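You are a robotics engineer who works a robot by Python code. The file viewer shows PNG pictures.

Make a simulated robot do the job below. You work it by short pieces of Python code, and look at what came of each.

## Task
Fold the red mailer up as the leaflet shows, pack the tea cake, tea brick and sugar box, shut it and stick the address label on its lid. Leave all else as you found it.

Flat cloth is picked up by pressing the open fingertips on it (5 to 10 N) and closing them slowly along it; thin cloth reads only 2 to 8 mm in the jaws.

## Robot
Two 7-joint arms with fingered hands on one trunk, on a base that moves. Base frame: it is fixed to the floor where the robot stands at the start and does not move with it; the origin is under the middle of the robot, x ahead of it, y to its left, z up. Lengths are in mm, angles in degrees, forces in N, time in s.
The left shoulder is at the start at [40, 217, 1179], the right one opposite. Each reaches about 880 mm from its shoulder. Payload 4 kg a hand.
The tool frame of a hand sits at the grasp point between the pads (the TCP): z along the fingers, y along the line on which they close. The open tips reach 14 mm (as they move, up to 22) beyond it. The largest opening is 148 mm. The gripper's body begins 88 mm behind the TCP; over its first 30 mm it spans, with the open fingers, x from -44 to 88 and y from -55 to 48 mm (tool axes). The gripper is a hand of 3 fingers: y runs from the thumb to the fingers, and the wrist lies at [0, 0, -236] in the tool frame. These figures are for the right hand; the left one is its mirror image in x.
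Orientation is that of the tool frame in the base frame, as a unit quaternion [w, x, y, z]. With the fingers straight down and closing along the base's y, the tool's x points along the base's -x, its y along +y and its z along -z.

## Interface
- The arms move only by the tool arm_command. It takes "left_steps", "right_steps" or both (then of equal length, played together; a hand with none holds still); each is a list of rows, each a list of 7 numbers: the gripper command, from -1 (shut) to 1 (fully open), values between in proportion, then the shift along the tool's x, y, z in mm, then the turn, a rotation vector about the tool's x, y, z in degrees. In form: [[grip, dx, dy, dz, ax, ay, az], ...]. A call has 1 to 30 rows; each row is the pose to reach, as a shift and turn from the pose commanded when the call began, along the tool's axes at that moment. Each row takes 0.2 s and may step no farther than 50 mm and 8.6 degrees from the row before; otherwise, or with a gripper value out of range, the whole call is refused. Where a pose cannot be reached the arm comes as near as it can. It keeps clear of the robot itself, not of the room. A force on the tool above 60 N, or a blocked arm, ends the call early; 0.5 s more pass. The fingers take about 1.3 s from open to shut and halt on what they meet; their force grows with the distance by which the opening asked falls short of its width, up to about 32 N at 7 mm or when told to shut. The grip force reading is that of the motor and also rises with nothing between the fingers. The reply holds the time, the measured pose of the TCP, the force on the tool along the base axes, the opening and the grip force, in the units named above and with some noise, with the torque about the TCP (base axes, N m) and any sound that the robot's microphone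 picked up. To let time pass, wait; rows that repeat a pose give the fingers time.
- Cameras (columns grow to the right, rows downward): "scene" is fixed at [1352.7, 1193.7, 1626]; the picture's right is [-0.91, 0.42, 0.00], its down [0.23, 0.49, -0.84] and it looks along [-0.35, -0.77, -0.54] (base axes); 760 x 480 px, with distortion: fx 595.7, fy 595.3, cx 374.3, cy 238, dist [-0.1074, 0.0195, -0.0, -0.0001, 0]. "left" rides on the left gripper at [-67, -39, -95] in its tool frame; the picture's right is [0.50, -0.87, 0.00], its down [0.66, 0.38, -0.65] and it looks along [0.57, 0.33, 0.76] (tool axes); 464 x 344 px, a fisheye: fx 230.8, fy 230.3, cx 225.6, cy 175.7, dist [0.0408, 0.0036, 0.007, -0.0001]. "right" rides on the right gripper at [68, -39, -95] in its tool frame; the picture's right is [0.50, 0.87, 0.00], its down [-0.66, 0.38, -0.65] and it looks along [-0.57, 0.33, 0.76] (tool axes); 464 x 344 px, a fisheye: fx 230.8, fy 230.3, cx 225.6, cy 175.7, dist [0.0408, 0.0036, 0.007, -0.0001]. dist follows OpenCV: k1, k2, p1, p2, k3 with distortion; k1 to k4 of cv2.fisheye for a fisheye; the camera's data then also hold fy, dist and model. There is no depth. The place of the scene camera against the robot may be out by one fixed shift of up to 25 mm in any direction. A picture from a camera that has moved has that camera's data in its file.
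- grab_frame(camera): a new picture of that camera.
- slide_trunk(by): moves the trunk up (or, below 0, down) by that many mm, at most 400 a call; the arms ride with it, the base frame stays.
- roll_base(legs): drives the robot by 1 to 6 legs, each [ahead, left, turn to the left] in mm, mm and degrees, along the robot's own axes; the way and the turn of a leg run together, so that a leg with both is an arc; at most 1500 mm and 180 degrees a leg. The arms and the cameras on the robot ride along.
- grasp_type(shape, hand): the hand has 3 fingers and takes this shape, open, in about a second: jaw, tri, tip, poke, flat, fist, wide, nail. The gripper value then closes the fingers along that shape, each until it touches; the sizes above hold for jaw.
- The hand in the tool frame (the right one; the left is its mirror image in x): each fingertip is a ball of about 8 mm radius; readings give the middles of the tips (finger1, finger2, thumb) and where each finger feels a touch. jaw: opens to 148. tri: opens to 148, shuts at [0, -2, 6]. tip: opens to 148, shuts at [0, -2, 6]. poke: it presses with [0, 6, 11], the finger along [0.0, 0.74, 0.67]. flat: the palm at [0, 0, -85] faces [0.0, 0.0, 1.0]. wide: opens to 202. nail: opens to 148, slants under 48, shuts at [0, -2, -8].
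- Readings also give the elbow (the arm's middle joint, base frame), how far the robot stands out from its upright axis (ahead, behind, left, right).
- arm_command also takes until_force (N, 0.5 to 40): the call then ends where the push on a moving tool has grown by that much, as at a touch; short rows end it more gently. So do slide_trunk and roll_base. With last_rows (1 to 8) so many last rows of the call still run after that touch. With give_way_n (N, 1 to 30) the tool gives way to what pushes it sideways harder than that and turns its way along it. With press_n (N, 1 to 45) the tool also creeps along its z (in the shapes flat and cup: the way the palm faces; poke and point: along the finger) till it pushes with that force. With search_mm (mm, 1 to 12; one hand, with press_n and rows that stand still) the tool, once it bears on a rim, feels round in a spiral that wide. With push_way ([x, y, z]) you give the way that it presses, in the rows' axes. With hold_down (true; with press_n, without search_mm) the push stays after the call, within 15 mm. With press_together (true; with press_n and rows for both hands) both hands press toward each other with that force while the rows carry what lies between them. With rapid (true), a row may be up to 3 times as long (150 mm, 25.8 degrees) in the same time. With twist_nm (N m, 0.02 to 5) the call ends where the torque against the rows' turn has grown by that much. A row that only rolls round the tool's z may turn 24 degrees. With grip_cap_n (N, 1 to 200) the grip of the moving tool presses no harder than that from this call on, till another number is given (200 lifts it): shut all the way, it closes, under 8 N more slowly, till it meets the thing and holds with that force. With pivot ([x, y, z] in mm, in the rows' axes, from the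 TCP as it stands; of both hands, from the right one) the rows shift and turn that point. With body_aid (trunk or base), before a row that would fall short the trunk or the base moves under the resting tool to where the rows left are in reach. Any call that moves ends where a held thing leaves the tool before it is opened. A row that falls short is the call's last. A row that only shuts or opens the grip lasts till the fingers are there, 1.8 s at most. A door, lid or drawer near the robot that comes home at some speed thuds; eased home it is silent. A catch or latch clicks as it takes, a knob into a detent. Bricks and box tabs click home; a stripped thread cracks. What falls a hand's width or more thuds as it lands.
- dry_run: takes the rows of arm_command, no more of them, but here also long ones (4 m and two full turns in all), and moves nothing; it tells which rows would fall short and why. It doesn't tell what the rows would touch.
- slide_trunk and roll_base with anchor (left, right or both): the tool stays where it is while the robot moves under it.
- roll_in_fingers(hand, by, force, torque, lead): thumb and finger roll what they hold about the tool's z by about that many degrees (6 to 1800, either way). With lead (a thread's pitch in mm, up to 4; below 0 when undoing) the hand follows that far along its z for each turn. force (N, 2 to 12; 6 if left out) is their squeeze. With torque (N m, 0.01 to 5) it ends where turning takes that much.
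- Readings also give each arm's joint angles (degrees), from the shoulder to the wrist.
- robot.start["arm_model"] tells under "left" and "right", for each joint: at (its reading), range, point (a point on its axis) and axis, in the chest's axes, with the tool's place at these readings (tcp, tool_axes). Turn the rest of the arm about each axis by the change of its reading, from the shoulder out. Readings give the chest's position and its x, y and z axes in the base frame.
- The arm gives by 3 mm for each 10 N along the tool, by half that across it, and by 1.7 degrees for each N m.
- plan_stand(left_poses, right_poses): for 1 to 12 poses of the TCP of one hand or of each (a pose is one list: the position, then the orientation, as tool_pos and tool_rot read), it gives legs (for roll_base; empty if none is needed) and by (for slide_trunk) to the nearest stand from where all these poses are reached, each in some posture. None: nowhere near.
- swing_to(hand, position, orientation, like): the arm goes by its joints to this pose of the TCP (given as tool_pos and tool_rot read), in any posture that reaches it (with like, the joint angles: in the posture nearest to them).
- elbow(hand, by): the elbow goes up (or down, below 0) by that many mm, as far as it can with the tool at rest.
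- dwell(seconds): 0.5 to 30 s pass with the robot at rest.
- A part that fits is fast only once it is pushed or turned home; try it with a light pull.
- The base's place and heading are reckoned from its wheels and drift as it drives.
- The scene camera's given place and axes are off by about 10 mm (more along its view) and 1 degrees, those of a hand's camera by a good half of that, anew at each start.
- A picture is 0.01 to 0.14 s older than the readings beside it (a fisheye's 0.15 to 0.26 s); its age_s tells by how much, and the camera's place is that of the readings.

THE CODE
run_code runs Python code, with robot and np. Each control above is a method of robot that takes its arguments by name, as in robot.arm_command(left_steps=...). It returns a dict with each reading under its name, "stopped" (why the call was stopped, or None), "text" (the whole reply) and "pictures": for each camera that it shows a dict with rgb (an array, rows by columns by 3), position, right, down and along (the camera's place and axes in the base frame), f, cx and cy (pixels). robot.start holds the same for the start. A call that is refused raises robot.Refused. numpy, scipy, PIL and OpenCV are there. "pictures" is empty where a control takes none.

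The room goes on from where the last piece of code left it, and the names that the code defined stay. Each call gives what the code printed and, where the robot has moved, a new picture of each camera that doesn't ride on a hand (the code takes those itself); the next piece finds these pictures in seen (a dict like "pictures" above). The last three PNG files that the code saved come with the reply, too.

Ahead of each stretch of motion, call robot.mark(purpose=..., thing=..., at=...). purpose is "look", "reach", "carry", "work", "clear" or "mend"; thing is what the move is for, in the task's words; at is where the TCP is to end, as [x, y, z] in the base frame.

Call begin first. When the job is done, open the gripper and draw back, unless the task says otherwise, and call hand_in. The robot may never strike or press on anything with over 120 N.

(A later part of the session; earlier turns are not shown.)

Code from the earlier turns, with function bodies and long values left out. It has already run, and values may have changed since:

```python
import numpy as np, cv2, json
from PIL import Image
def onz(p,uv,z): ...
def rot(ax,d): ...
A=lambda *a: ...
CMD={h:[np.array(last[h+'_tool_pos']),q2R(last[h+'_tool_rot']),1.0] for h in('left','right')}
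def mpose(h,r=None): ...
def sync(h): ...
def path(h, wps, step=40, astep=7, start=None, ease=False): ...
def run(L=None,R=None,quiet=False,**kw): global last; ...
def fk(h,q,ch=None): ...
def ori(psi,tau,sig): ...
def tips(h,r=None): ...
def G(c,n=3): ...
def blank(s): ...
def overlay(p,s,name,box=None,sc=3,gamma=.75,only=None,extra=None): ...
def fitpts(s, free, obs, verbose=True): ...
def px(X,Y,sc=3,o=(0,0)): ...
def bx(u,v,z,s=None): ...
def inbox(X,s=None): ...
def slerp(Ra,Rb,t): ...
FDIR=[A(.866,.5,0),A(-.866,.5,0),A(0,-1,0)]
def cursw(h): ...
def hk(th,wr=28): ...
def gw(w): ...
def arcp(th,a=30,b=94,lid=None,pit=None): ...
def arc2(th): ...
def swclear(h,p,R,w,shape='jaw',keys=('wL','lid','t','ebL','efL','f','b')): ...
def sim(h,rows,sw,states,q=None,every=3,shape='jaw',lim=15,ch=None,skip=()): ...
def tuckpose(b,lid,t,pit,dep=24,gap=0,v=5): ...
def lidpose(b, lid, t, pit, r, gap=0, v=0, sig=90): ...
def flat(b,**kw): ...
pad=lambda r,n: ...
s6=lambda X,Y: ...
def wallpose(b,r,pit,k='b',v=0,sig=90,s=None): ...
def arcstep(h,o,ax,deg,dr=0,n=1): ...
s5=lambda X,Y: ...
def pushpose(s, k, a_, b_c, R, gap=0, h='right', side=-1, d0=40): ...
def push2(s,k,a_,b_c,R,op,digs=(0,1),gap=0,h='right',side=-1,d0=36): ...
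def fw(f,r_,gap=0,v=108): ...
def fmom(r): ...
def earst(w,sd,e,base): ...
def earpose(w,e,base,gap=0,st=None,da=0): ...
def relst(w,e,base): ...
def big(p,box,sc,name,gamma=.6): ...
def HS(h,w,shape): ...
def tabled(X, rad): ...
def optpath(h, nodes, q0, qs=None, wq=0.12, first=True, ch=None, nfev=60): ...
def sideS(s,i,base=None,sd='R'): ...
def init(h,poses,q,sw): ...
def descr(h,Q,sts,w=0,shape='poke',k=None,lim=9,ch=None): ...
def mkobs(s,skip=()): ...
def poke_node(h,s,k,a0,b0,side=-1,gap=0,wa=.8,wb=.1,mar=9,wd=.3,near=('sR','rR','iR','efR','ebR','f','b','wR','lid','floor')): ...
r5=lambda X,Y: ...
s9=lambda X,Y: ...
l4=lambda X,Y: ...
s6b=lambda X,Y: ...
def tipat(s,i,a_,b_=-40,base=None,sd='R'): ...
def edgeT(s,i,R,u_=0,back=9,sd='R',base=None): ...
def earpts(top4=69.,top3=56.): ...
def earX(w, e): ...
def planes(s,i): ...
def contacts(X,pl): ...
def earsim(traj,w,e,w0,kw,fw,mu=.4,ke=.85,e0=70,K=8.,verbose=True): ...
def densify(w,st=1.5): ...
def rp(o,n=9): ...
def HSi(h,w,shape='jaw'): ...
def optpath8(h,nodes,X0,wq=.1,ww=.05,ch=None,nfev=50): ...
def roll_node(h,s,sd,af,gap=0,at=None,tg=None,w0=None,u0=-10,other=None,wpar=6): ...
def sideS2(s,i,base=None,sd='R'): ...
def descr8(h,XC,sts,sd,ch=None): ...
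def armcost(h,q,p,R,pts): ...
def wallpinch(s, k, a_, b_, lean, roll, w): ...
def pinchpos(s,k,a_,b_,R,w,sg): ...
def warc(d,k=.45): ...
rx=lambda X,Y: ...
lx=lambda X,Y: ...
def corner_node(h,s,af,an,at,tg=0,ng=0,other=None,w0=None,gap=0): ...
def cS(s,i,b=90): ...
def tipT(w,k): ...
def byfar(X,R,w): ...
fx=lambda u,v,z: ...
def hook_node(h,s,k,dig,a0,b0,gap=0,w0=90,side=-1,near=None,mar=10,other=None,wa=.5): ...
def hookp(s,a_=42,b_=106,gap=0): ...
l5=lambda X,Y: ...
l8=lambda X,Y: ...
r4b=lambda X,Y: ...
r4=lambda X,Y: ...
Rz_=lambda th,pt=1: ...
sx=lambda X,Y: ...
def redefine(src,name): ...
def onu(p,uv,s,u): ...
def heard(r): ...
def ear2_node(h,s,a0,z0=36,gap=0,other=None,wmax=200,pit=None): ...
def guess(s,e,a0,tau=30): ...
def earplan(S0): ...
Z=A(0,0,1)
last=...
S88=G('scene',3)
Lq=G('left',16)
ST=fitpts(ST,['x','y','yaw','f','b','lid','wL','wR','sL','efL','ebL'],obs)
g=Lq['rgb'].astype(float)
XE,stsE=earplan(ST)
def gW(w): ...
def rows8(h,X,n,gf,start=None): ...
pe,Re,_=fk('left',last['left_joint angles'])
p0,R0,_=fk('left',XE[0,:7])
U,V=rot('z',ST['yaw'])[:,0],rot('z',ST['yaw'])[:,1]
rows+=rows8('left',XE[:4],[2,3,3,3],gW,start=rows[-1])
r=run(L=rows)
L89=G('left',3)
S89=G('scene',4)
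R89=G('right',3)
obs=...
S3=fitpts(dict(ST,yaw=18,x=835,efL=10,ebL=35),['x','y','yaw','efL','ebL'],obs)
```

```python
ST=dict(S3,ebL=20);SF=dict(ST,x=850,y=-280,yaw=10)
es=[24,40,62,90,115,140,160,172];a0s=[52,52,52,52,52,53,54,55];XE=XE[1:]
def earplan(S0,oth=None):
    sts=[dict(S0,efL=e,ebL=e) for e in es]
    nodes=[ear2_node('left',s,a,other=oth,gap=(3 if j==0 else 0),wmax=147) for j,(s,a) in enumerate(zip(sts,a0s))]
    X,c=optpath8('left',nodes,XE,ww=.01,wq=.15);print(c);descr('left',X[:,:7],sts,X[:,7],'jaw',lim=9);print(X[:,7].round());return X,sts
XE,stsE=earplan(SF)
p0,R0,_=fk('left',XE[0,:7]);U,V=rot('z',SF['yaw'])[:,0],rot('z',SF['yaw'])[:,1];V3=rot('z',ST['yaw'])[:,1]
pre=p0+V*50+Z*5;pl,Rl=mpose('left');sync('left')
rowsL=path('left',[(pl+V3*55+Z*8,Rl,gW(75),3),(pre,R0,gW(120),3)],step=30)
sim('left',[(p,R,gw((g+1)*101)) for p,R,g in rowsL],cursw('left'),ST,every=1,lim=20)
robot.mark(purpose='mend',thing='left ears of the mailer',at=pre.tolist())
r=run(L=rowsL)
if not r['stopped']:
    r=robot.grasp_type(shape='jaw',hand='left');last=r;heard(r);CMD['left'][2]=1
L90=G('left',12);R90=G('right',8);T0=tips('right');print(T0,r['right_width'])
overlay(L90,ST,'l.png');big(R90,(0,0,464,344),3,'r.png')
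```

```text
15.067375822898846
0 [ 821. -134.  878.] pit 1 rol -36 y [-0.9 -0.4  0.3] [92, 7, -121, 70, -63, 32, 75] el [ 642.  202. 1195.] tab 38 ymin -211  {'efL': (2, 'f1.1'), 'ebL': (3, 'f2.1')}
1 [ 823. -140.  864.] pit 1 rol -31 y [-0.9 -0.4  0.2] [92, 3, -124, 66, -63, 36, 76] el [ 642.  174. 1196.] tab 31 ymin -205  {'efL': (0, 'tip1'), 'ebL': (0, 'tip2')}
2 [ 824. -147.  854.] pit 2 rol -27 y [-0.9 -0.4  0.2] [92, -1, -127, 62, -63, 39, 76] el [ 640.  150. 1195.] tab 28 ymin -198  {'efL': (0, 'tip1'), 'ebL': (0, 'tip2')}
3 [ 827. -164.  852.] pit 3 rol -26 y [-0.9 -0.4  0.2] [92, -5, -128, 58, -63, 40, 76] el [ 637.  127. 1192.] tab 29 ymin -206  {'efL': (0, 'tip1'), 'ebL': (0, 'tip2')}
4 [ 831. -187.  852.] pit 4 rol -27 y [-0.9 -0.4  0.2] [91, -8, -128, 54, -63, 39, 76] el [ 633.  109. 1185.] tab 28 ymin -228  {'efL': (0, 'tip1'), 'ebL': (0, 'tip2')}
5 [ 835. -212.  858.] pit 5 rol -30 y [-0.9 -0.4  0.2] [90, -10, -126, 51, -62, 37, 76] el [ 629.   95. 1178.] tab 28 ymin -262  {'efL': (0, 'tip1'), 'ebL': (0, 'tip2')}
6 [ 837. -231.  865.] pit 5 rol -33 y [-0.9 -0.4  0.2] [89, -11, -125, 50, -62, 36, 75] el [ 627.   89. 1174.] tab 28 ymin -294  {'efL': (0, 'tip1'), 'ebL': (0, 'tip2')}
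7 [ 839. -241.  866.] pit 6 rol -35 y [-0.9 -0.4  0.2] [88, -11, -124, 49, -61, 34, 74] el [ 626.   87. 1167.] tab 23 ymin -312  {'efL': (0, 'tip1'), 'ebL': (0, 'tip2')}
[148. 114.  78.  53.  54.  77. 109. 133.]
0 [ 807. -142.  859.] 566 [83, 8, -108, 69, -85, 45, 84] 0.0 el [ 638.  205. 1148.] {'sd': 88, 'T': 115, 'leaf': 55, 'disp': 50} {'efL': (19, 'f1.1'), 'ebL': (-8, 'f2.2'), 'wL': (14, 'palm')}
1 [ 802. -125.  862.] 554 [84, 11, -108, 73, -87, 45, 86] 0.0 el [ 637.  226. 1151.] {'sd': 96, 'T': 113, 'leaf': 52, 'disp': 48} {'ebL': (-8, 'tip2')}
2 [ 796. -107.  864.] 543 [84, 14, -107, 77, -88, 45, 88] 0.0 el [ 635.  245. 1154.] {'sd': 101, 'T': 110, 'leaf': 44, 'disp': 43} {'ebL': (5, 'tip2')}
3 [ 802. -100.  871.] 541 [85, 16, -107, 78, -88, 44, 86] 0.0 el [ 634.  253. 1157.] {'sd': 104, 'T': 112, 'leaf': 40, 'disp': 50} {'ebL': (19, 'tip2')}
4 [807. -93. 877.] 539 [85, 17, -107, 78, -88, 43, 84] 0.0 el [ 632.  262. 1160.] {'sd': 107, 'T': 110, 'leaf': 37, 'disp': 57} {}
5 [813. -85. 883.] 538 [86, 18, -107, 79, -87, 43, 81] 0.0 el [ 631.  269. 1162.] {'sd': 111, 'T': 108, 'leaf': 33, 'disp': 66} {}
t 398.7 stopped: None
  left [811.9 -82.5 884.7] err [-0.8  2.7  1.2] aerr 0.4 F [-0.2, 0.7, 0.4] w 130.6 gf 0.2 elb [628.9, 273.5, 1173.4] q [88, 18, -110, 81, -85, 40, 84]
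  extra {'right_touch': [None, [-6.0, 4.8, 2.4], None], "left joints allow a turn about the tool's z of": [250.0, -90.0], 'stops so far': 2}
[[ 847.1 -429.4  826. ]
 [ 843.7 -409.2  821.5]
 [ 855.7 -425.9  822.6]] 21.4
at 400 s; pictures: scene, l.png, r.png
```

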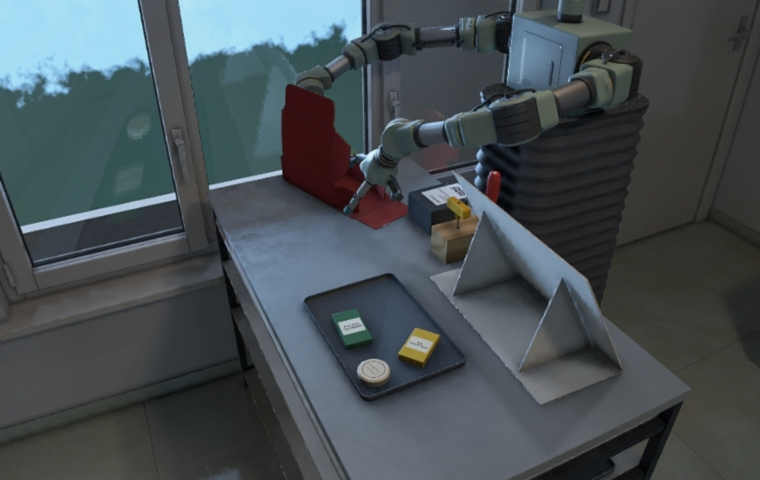

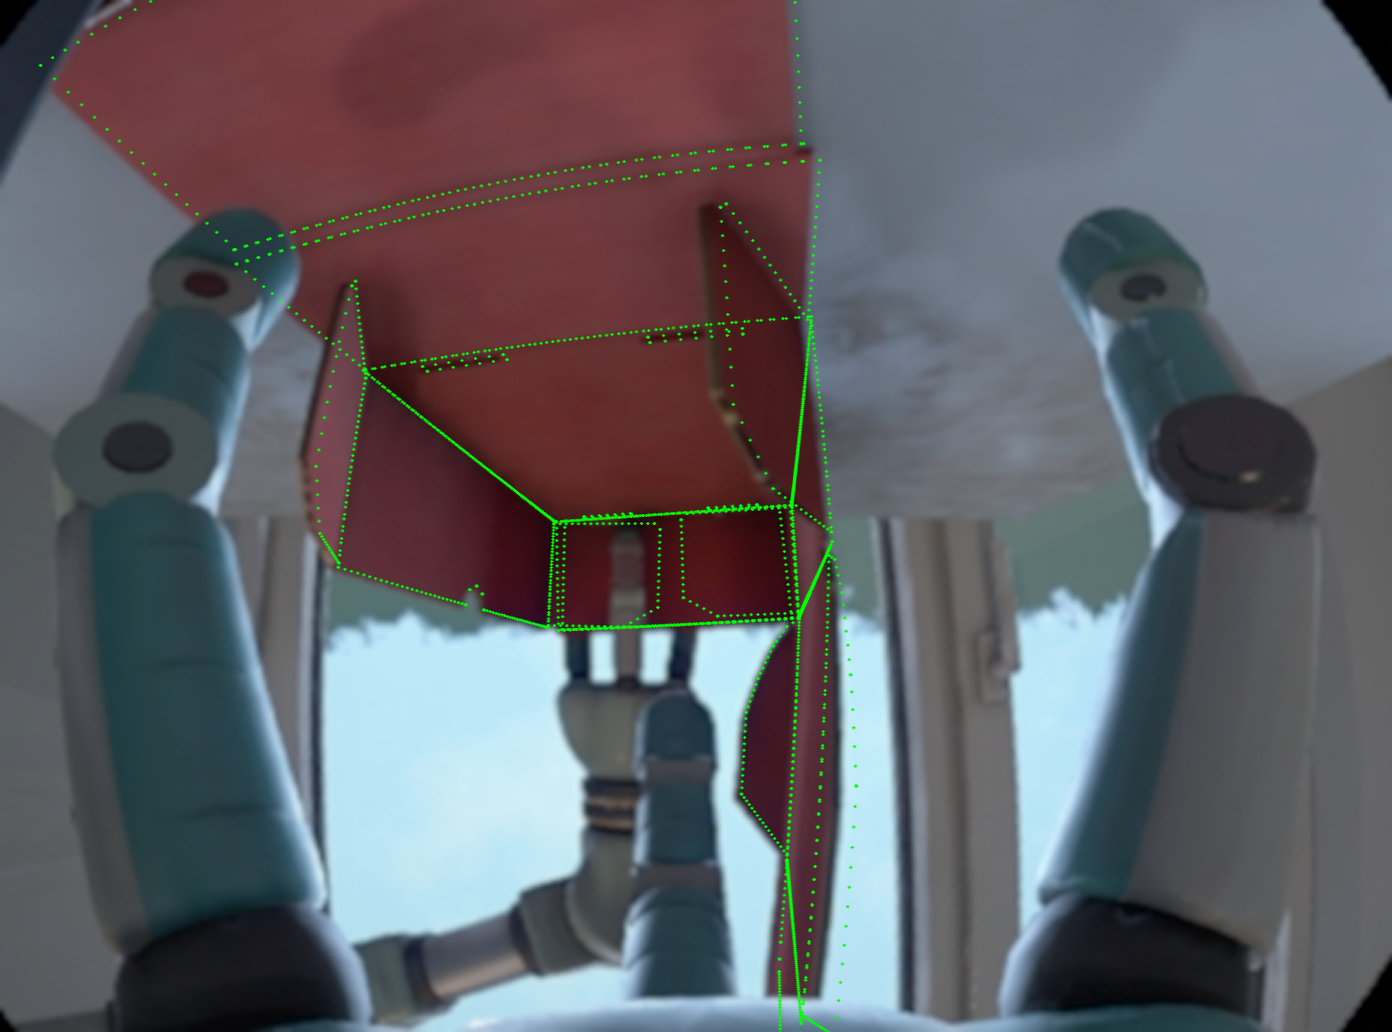

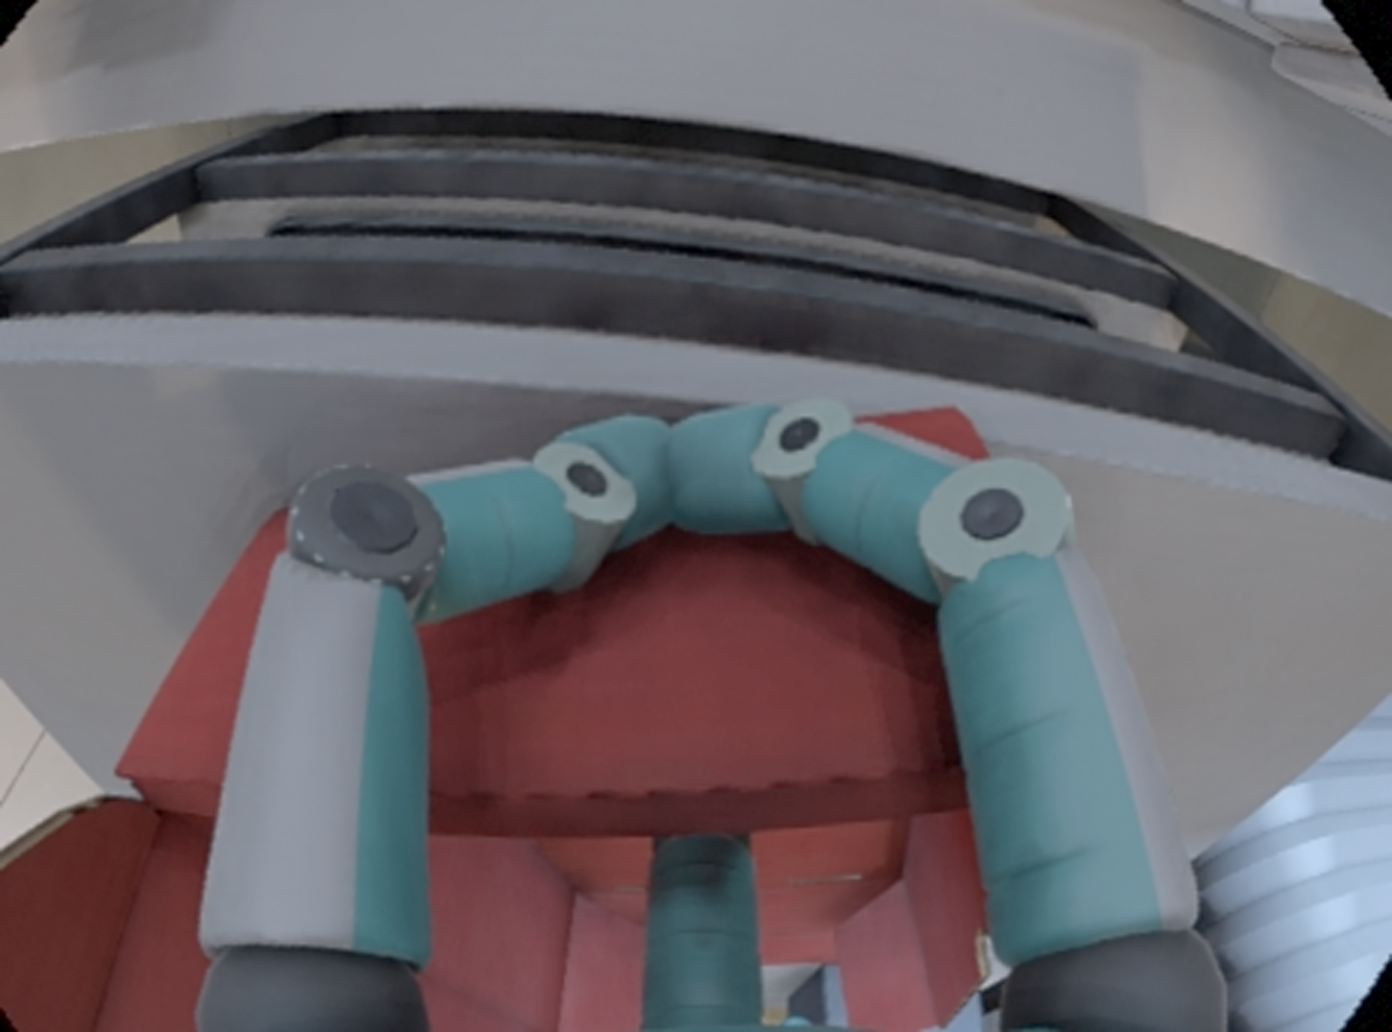

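```python
sync('right');pr,Rr=mpose('right');CMD['right'][2]=-1
rowsR=path('right',[(pr+A(3,2,0),rot('z',-6)@Rr,-1,3),(pr+A(1,20,0),rot('z',-11)@Rr,-1,4)])
robot.mark(purpose='carry',thing='red mailer',at=rowsR[-1][0].tolist())
r=run(R=rowsR+[rowsR[-1]])
L91=G('left',12);R91=G('right',8);T0=tips('right');print(T0,r['right_width'])
overlay(L91,SF,'l.png');big(R91,(0,0,464,344),3,'r.png')
```

```text
t 401.8 stopped: None
  right [ 846.9 -409.   825.8] err [-0.5 -7.   2.2] aerr 0.7 F [3.5, -16.9, 3.1] w 21.3 gf 31.9 elb [570.6, -446.6, 1159.9] q [86, 37, -111, 54, -101, 78, 26]
  extra {'right_touch': [[33.4, 23.0, -55.8], [-4.0, 4.5, 0.7], None], "right joints allow a turn about the tool's z of": [150.0, -200.0], 'stops so far': 2}
[[ 846.6 -418.4  827.2]
 [ 844.2 -399.1  824.4]
 [ 856.8 -414.9  824. ]] 21.3
at 402 s; pictures: scene, l.png, r.png
```

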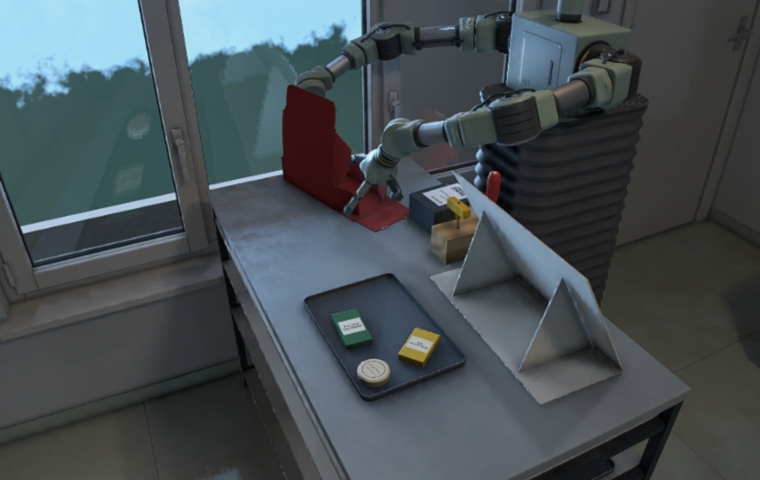

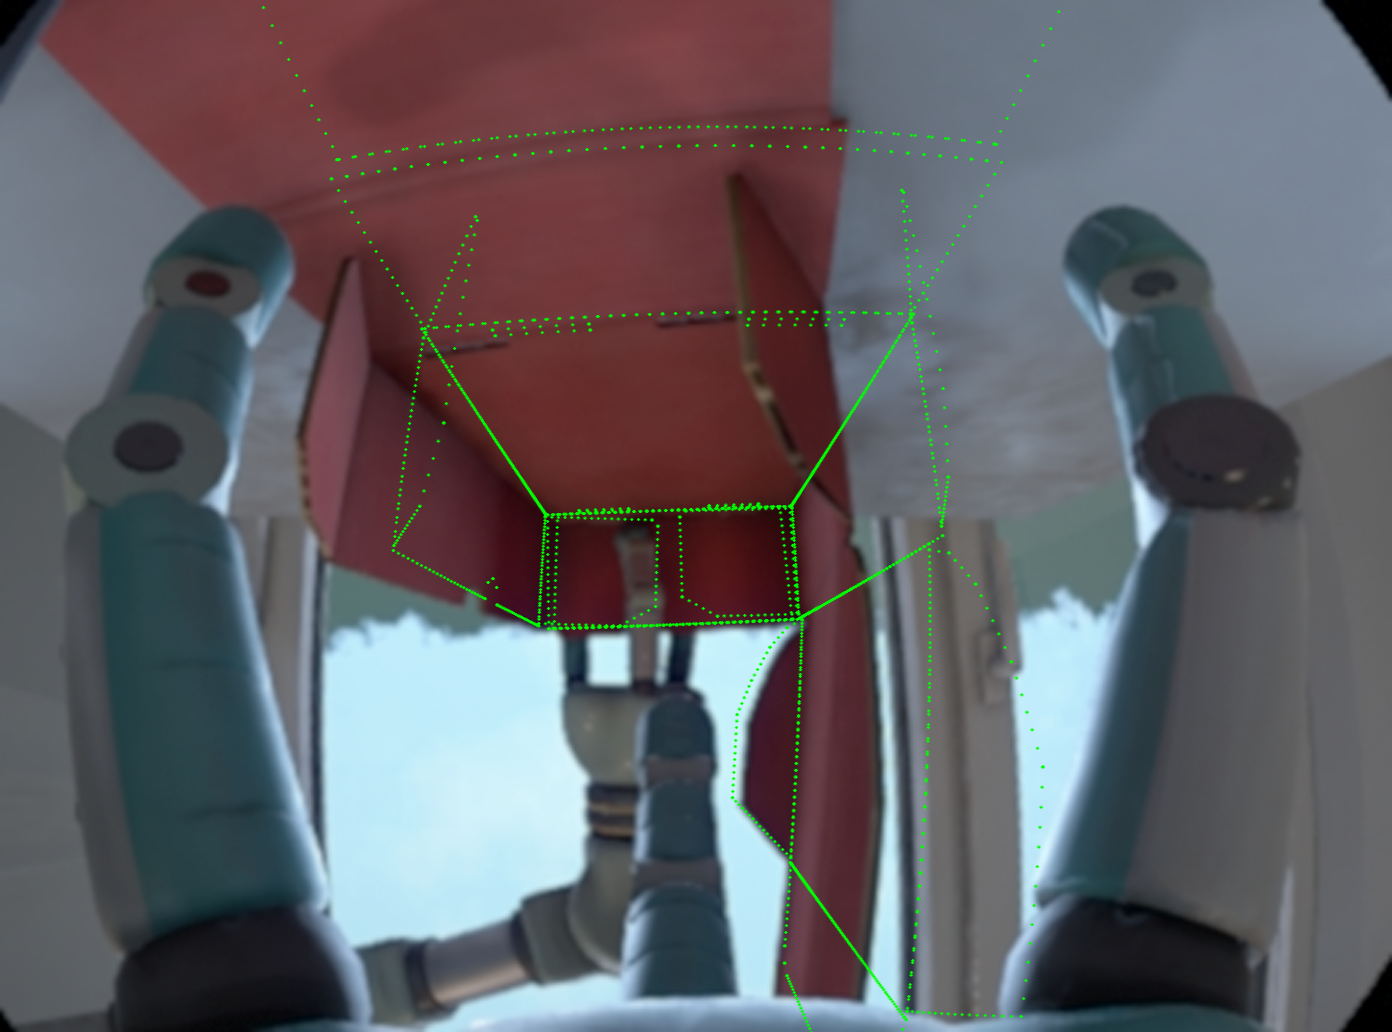

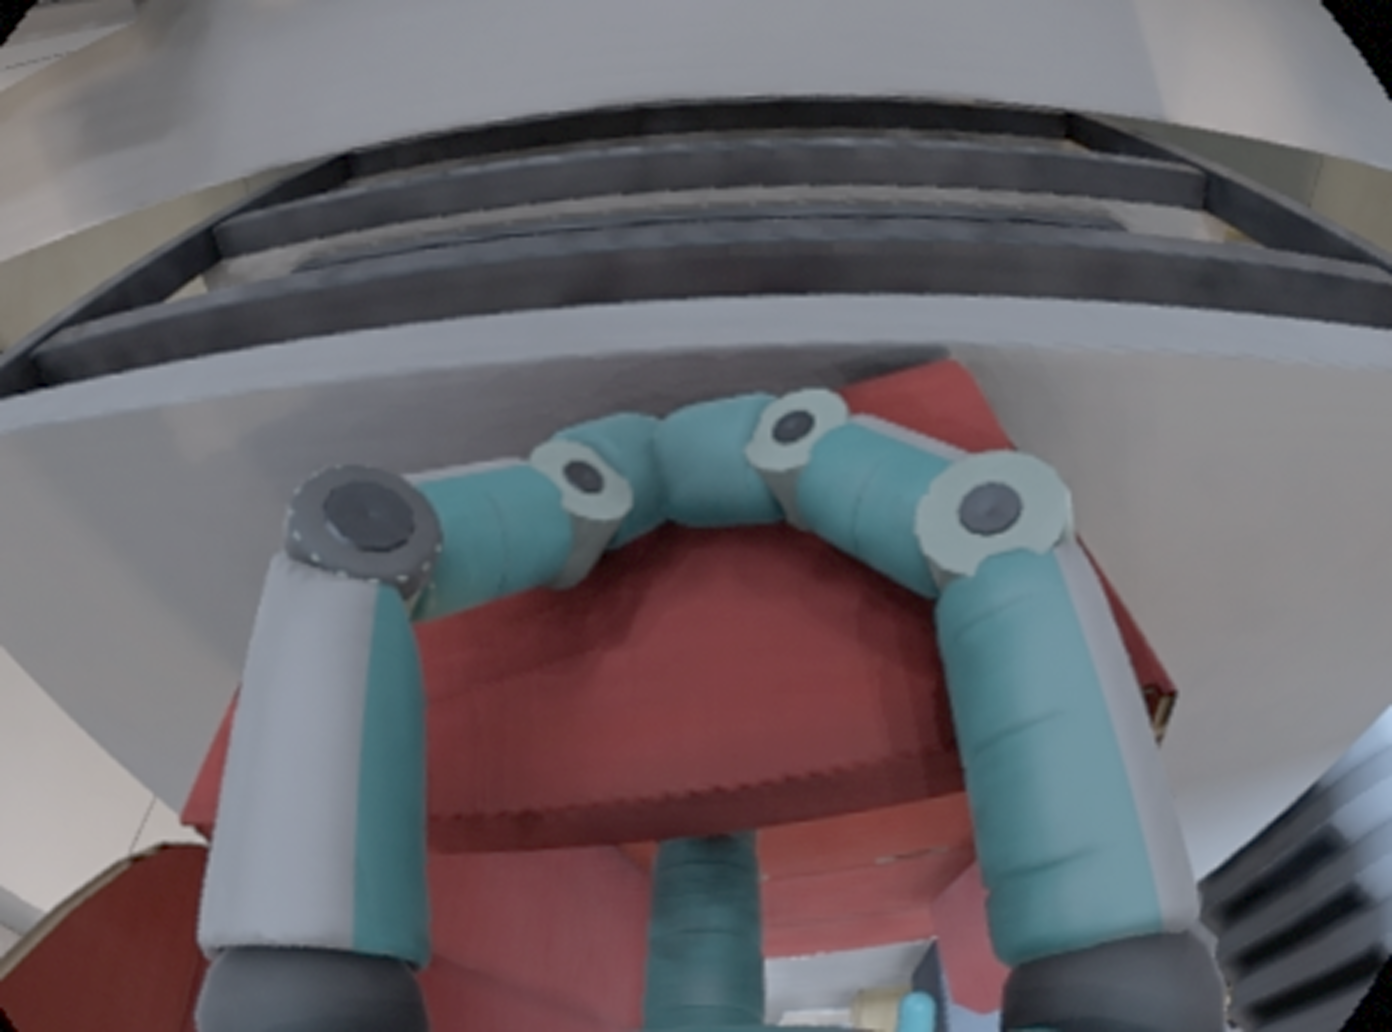

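```python
p1,R1=mpose('right')
rowsR=path('right',[(A(p1[0]+1,p1[1]-7,pr[2]),CMD['right'][1],-1,3)])
robot.mark(purpose='mend',thing='red mailer',at=rowsR[-1][0].tolist())
r=run(R=rowsR+[rowsR[-1]])
S92=G('scene',6);L92=G('left',6);R92=G('right',4)
big(S92,(370,150,490,250),10,'s.png',.6);big(S88,(370,150,490,250),10,'s0.png',.6);overlay(L92,ST,'l.png')
```

```text
t 403.2 stopped: None
  right [ 846.  -415.   823.9] err [-1.9  1.   0.3] aerr 0.3 F [0.1, 1.3, 0.5] w 21.3 gf 32.1 elb [571.0, -445.4, 1160.2] q [85, 37, -111, 53, -101, 78, 26]
  extra {'right_touch': [[32.1, 23.5, -55.9], [-4.2, 6.0, 1.7], None], "right joints allow a turn about the tool's z of": [150.0, -190.0], 'stops so far': 2}
at 403 s; pictures: scene, s.png, s0.png, l.png
```

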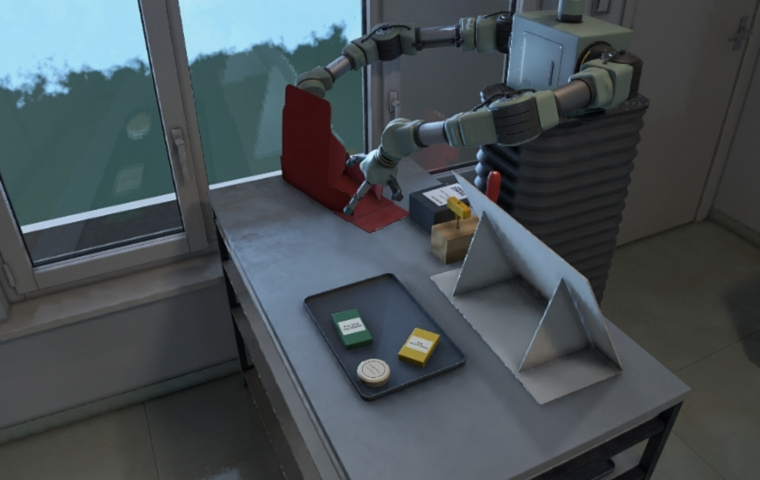

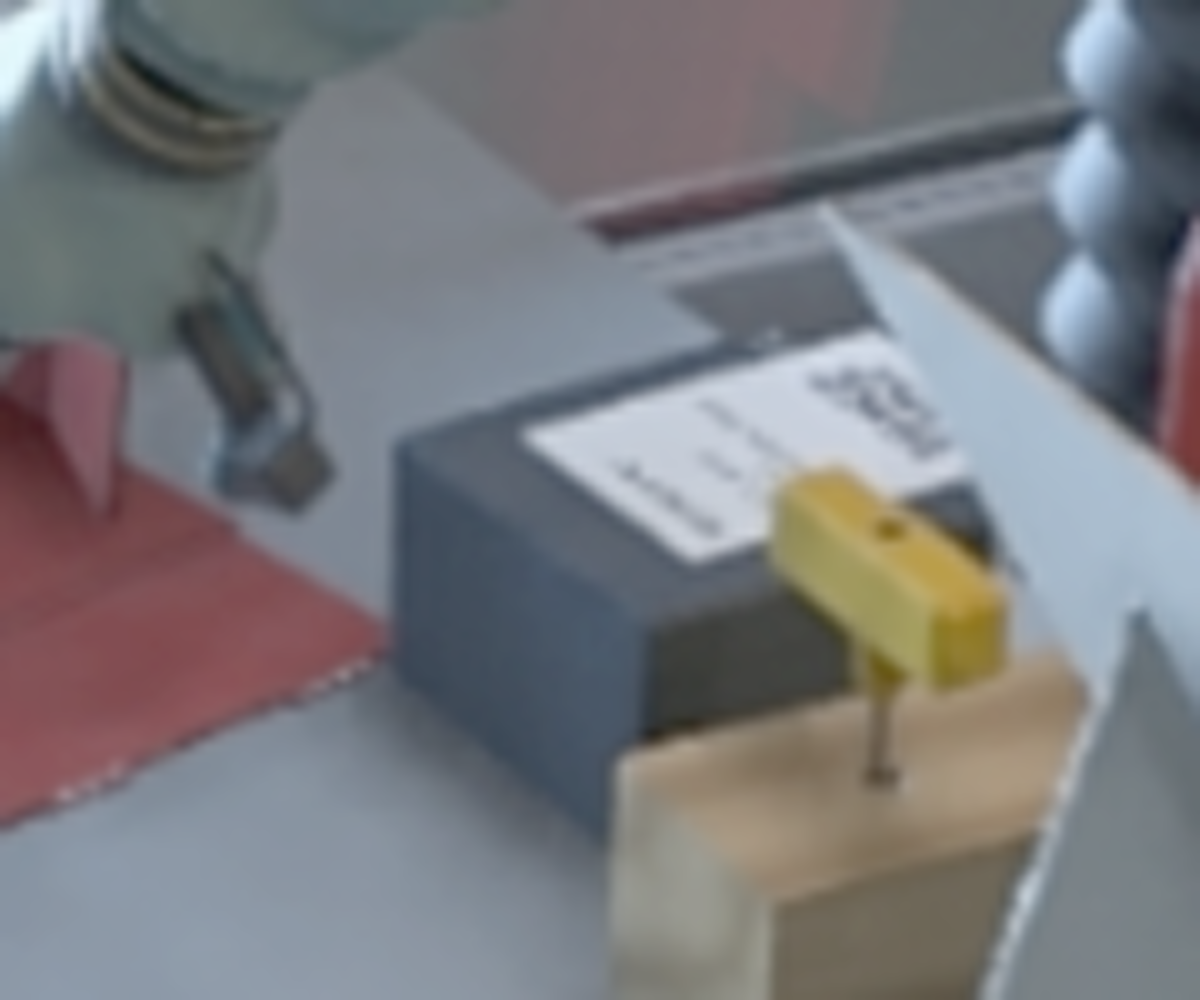

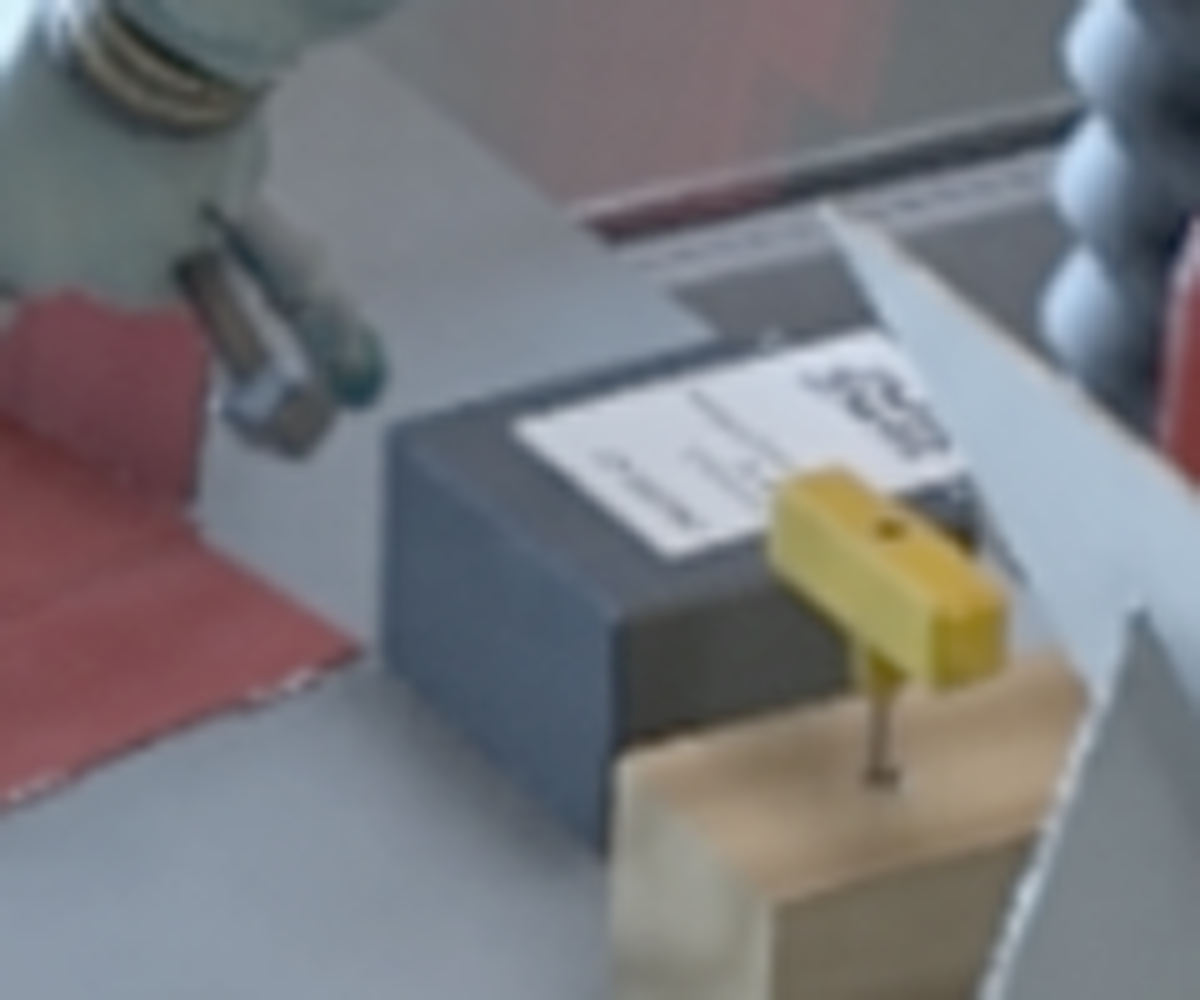

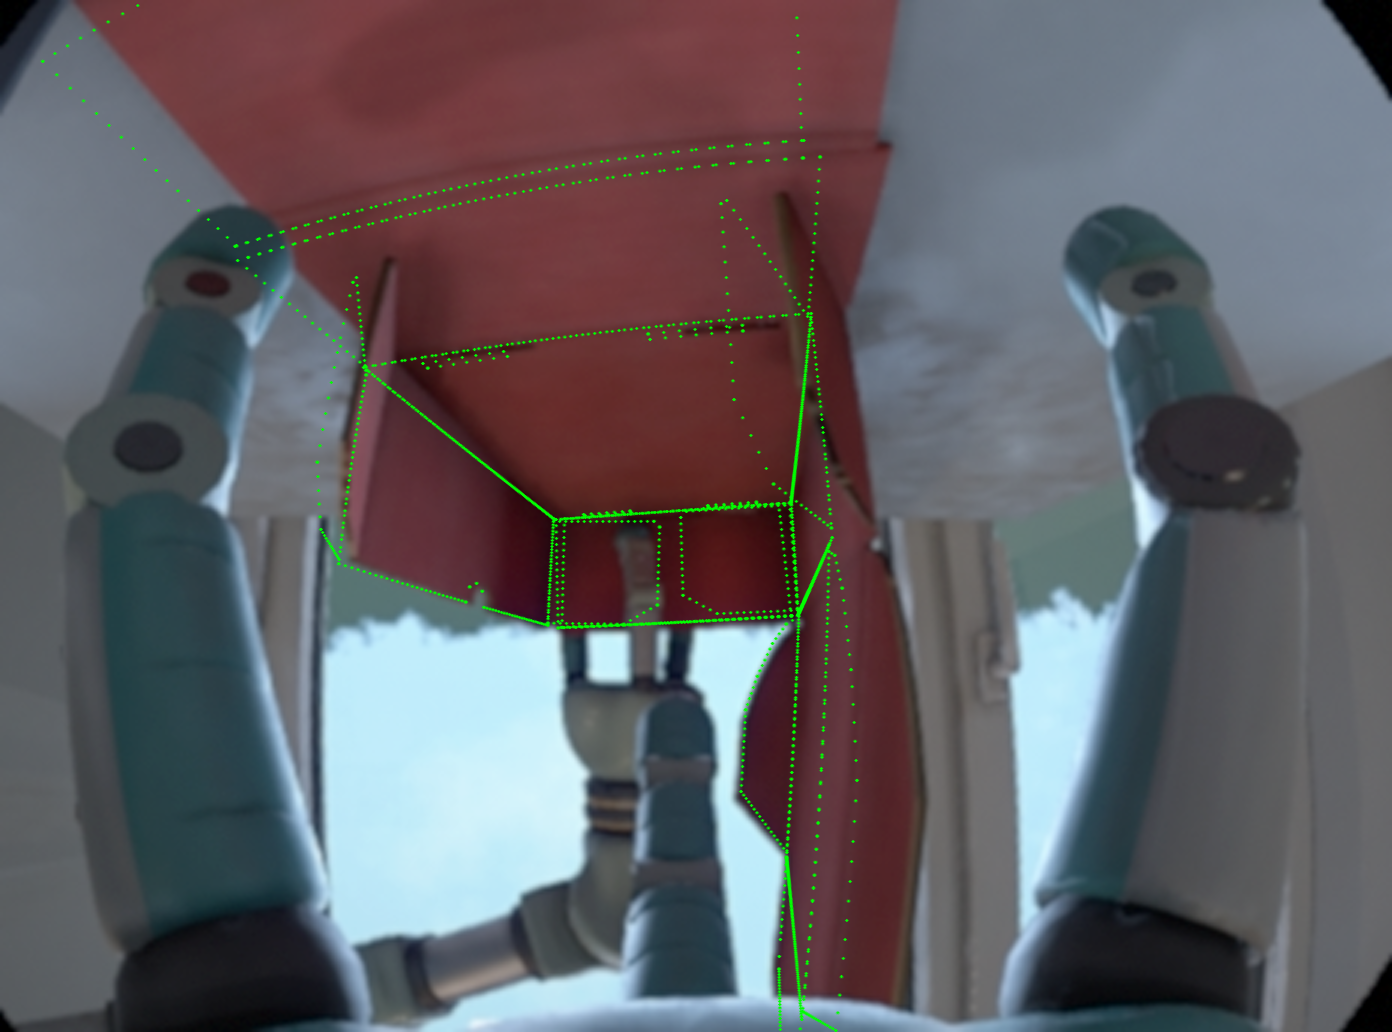

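```python
obs=[(L92,'sL',2,px(890,147)),(L92,'efL',2,px(392,259)),(L92,'ebL',2,px(783,194)),(L92,'floor',2,px(846,308)),(L92,'efL',5,px(352,556)),(L92,'lid',0,px(797,622)),(L92,'wR',5,px(738,797)),(L92,'f',(73.5,-120.5),px(545,624)),(L92,'slotLb',(26,116.5),px(680,331)),(L92,'slotLb',(58,116.5),px(779,325)),(L92,'slotLf',(-26,116.5),px(534,347)),(L92,'wL',4,px(925,800))]
ST=fitpts(dict(ST,yaw=15,y=-290),['x','y','yaw','efL','ebL','b','lid'],obs);print(blank(ST)[0]['iL'],inbox(tips('right')))
L92=G('left',12);R92=G('right',6)
sync('right');pr,Rr=mpose('right')
robot.mark(purpose='clear',thing='right side wall of the mailer',at=pr.tolist())
r=run(R=[(pr,Rr,gw(36))]*2);print(inbox(tips('right')))
L93=G('left',12);R93=G('right',6)
a=[cv2.resize((255*(p['rgb'][160:225,170:280]/255.)**.5).astype(np.uint8),None,fx=11,fy=11,interpolation=cv2.INTER_CUBIC) for p in(L92,L93)];Image.fromarray(np.vstack(a)).save('l.png')
a=[cv2.resize((255*(p['rgb'][100:344]/255.)**.6).astype(np.uint8),None,fx=2.7,fy=2.7,interpolation=cv2.INTER_CUBIC) for p in(R92,R93)];Image.fromarray(np.vstack(a)).save('r.png')
```

```text
{'x': 840.8, 'y': -289.4, 'yaw': 15.3, 'efL': 29.3, 'ebL': 20.4, 'b': 91.9, 'lid': 2.5} res [-1.1  1.9  0.  -0.2 -0.1 -0.5  0.6  0.7  0.8 -1.2  0.1 -3.1  0.3 -1.3 -0.5 -0.1  0.9 -0.9 -0.5 -0.8 -0.6 -1.7 -0.1 -8.5]
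[[ 714.  -112.7  802.2]
 [ 697.4  -40.5  802.2]
 [ 837.2   -2.2  802.2]
 [ 859.7  -72.7  802.2]] [[ -30.6 -129.7  825.2]
 [ -28.5 -111.4  821.6]
 [ -22.1 -130.3  823.1]]
t 404.7 stopped: None
  right [ 847.2 -415.7  824.2] err [ 1.2 -0.7  0.3] aerr 0.1 F [0.4, 0.0, 0.4] w 36.2 gf 0.0 elb [570.0, -444.9, 1161.2] q [85, 37, -111, 52, -101, 78, 26]
  extra {'left_mean force': [-0.12, 0.15, 0.04], 'right_mean force': [0.08, 0.03, 0.29], 'right_touch': [[17.6, 17.3, 6.3], None, None], "right joints allow a turn about the tool's z of": [150.0, -190.0], 'stops so far': 2}
[[ -53.8 -128.7  816.9]
 [ -18.2  -99.3  818.8]
 [ -10.7 -142.7  819.6]]
at 405 s; pictures: scene, l.png, r.png
```

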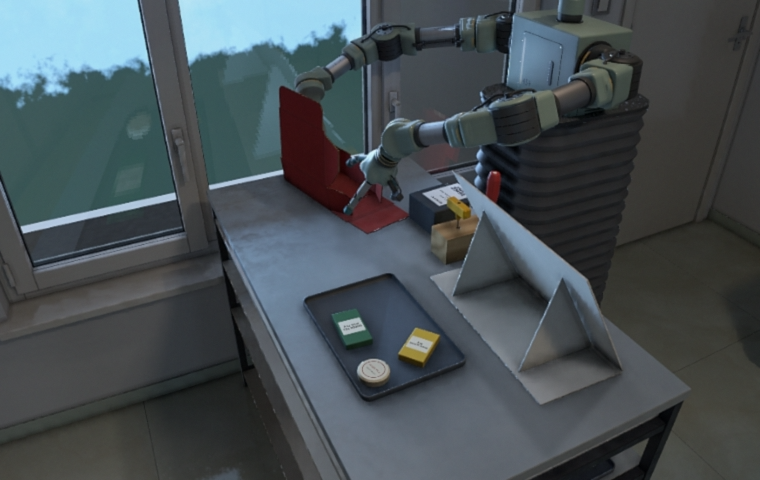

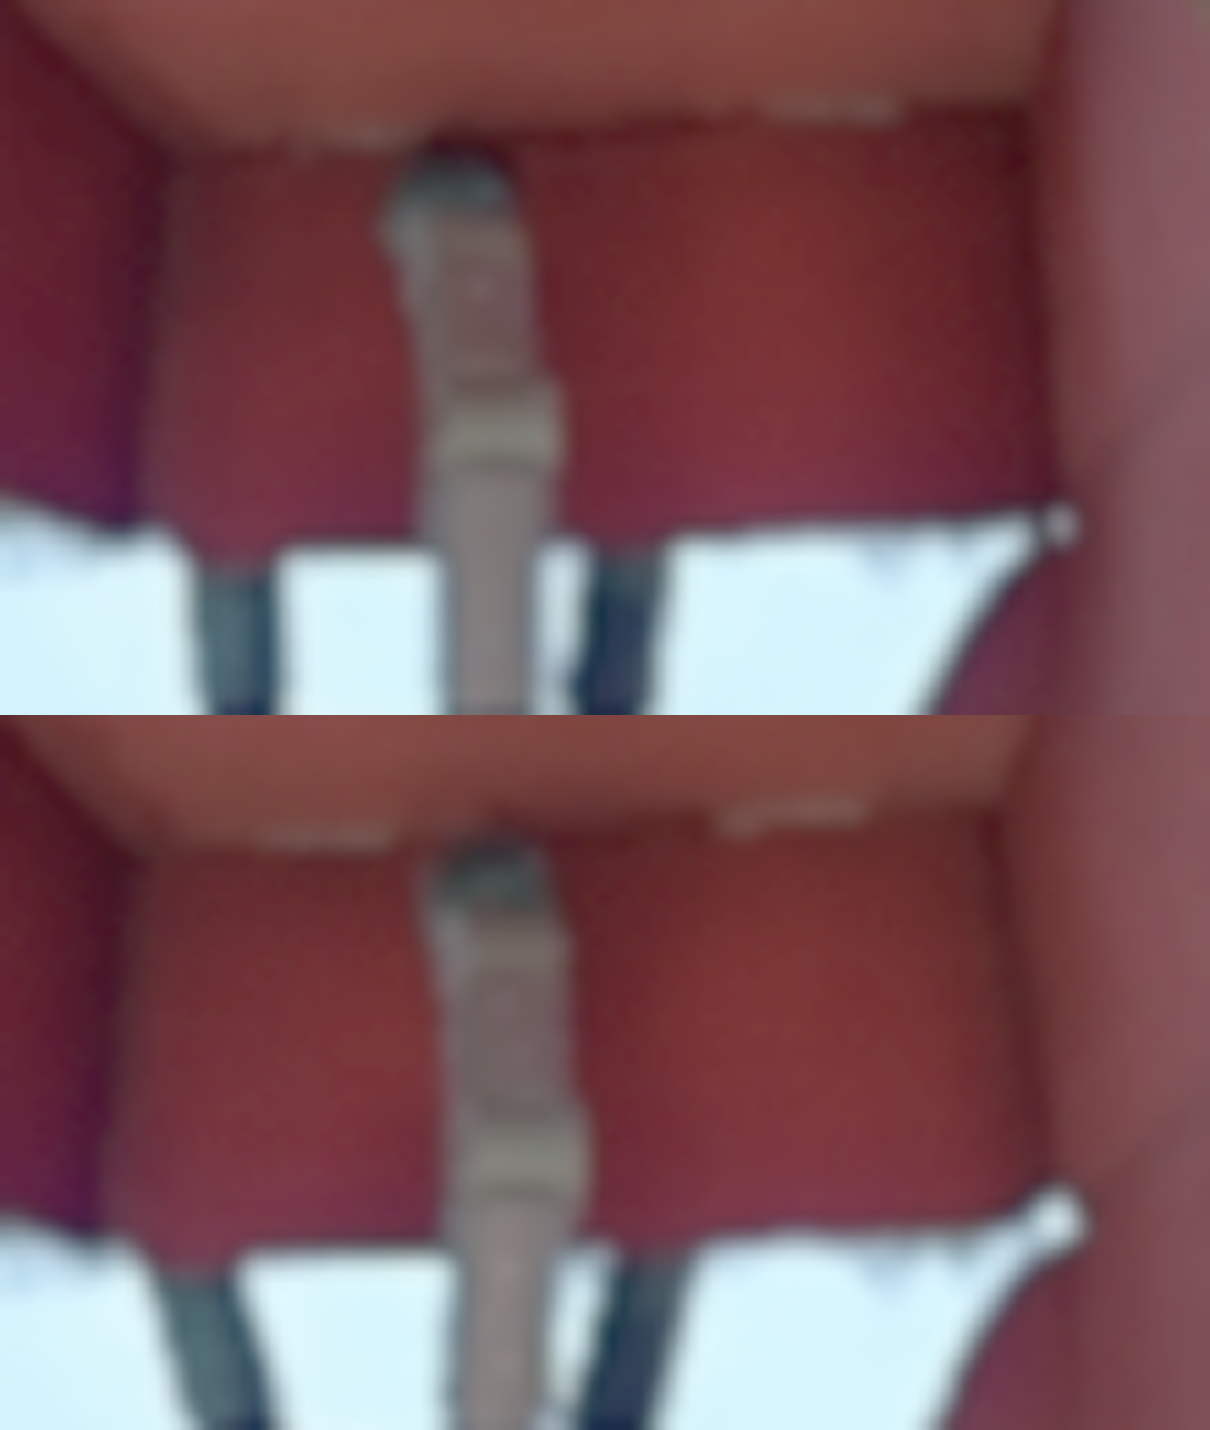

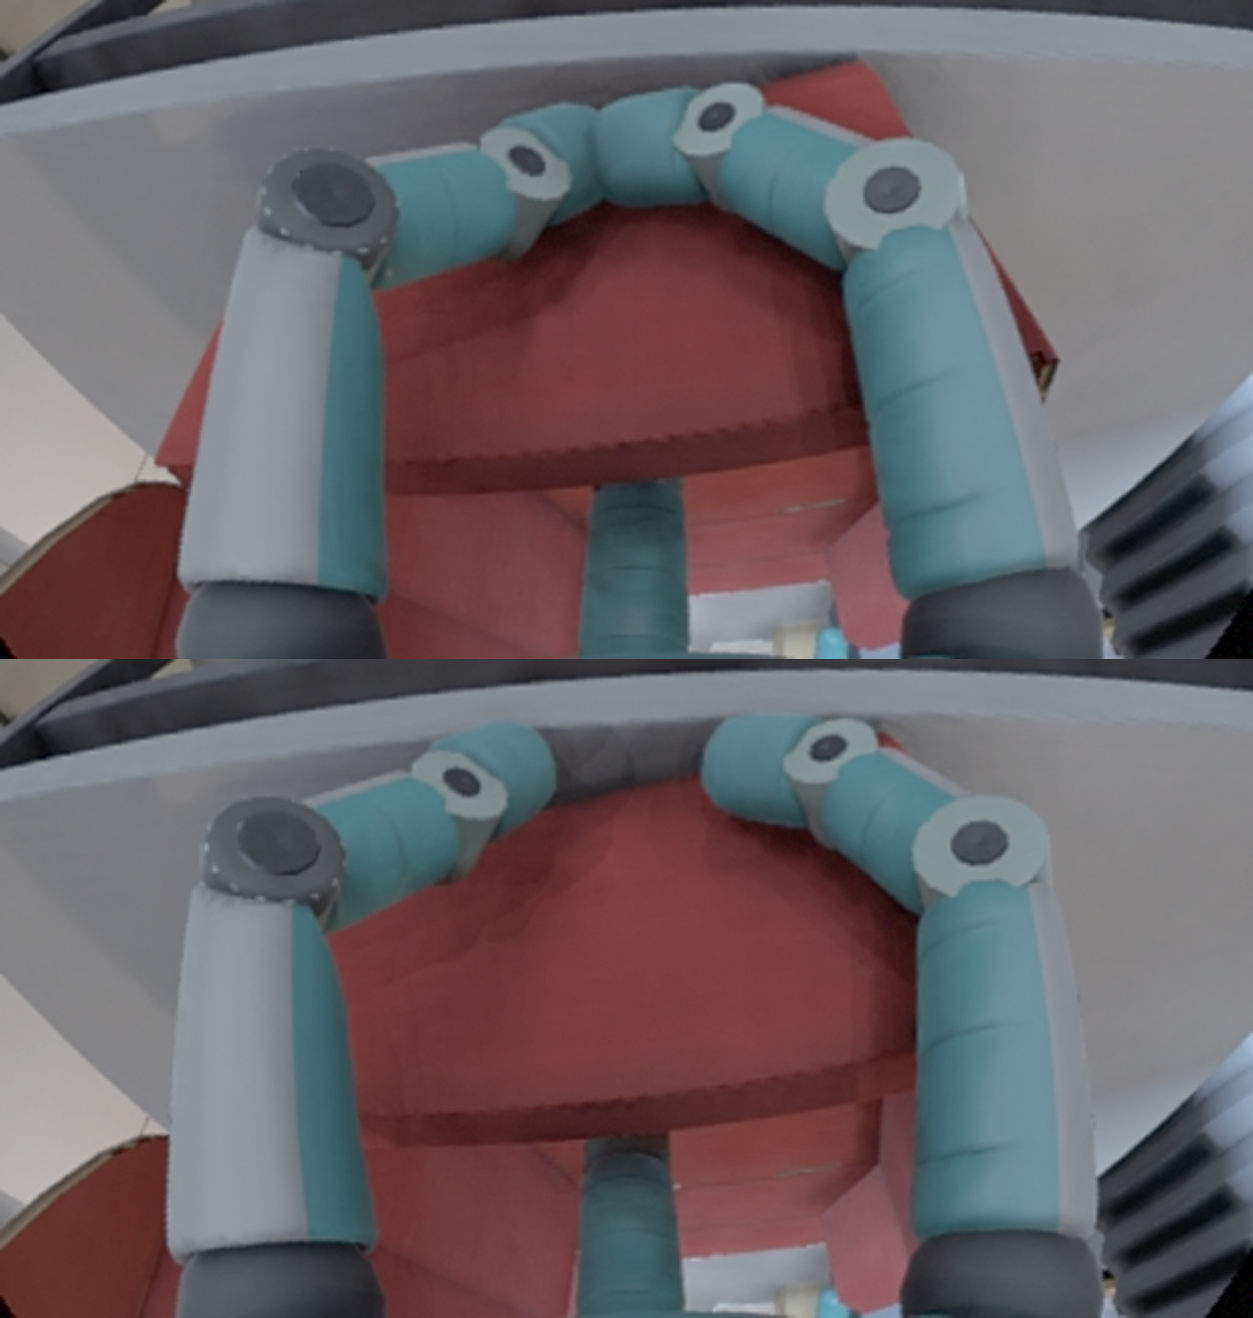

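```python
L93b=L93;big(L93,(0,0,464,344),3,'l0.png')
ST=dict(ST,x=838,y=-290,yaw=14.3,b=86,lid=2.5)
Rp=rot('z',ST['yaw'])@ori(0,0,60);print([ (rot('z',-ST['yaw'])@Rp@d).round(2) for d in FDIR])
pr,Rr=mpose('right');top=bx(-4,-116,903)
rowsR=path('right',[(pr+A(1,2,35),slerp(Rr,Rp,.5),gw(36),2),(bx(-14,-118,898),Rp,gw(30),2),(top,Rp,gw(0),3)])
sim('right',rowsR,cursw('right'),ST,every=1,lim=10)
robot.mark(purpose='reach',thing='top of the right side wall',at=top.tolist())
r=run(R=rowsR+[rowsR[-1]]);print(inbox(tips('right')))
L94=G('left',12);R94=G('right',6);overlay(L94,ST,'l.png');overlay(R94,ST,'r.png')
```

```text
[array([-0.9, -0.5,  0. ]), array([-0.,  1.,  0.]), array([ 0.9, -0.5,  0. ])]
0 [ 847. -414.  842.] 607 [87, 36, -113, 51, -99, 80, 19] 0.0 el [ 576. -441. 1168.] {'ymin': -517, 'disp': 355} {'efR': (-1, 'tip0'), 'sR': (-5, 'tip0'), 'rR': (0, 'f0.0'), 'iR': (3, 'tip0')}
1 [ 848. -414.  859.] 607 [89, 35, -114, 51, -98, 82, 13] 0.0 el [ 578. -440. 1179.] {'ymin': -516, 'disp': 358} {'efR': (0, 'tip0'), 'sR': (-4, 'tip0'), 'rR': (1, 'f0.1'), 'iR': (4, 'tip0')}
2 [ 851. -411.  879.] 608 [91, 35, -115, 50, -98, 85, 7] 0.0 el [ 581. -437. 1190.] {'ymin': -513, 'disp': 362} {'efR': (-1, 'tip0'), 'ebR': (7, 'tip2'), 'sR': (-5, 'tip0'), 'rR': (-3, 'f0.2'), 'iR': (3, 'tip0')}
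3 [ 854. -408.  898.] 610 [93, 34, -115, 49, -98, 88, 1] 0.0 el [ 583. -432. 1200.] {'ymin': -508, 'disp': 366} {'efR': (8, 'tip0'), 'sR': (6, 'tip0'), 'rR': (5, 'tip0'), 'iR': (9, 'tip0')}
4 [ 857. -406.  900.] 613 [93, 33, -115, 48, -98, 89, 0] 0.0 el [ 586. -428. 1200.] {'ymin': -507, 'disp': 366} {'efR': (10, 'tip0'), 'sR': (7, 'tip2'), 'rR': (6, 'tip0'), 'iR': (9, 'tip0')}
5 [ 860. -405.  901.] 615 [93, 32, -115, 46, -98, 89, -1] 0.0 el [ 588. -424. 1199.] {'ymin': -505, 'disp': 367} {'sR': (10, 'tip2'), 'rR': (8, 'tip0'), 'iR': (9, 'tip0')}
6 [ 863. -403.  903.] 617 [93, 32, -115, 45, -98, 90, -1] 0.0 el [ 590. -420. 1199.] {'ymin': -504, 'disp': 367} {'rR': (9, 'tip2')}
t 406.7 stopped: None
  right [ 864.7 -403.5  903.4] err [ 1.9 -0.1  0.4] aerr 0.0 F [0.1, 0.0, -0.9] w 22.6 gf 32.1 elb [585.9, -424.5, 1201.1] q [93, 33, -114, 46, -99, 90, -1]
  extra {'right_touch': [None, [-6.6, 4.8, 1.8], None], "right joints allow a turn about the tool's z of": [170.0, -170.0], 'stops so far': 2}
[[  -3.1 -124.   905.9]
 [  -4.8 -103.6  901.2]
 [   6.9 -121.5  902.4]]
at 407 s; pictures: scene, l0.png, l.png, r.png
```

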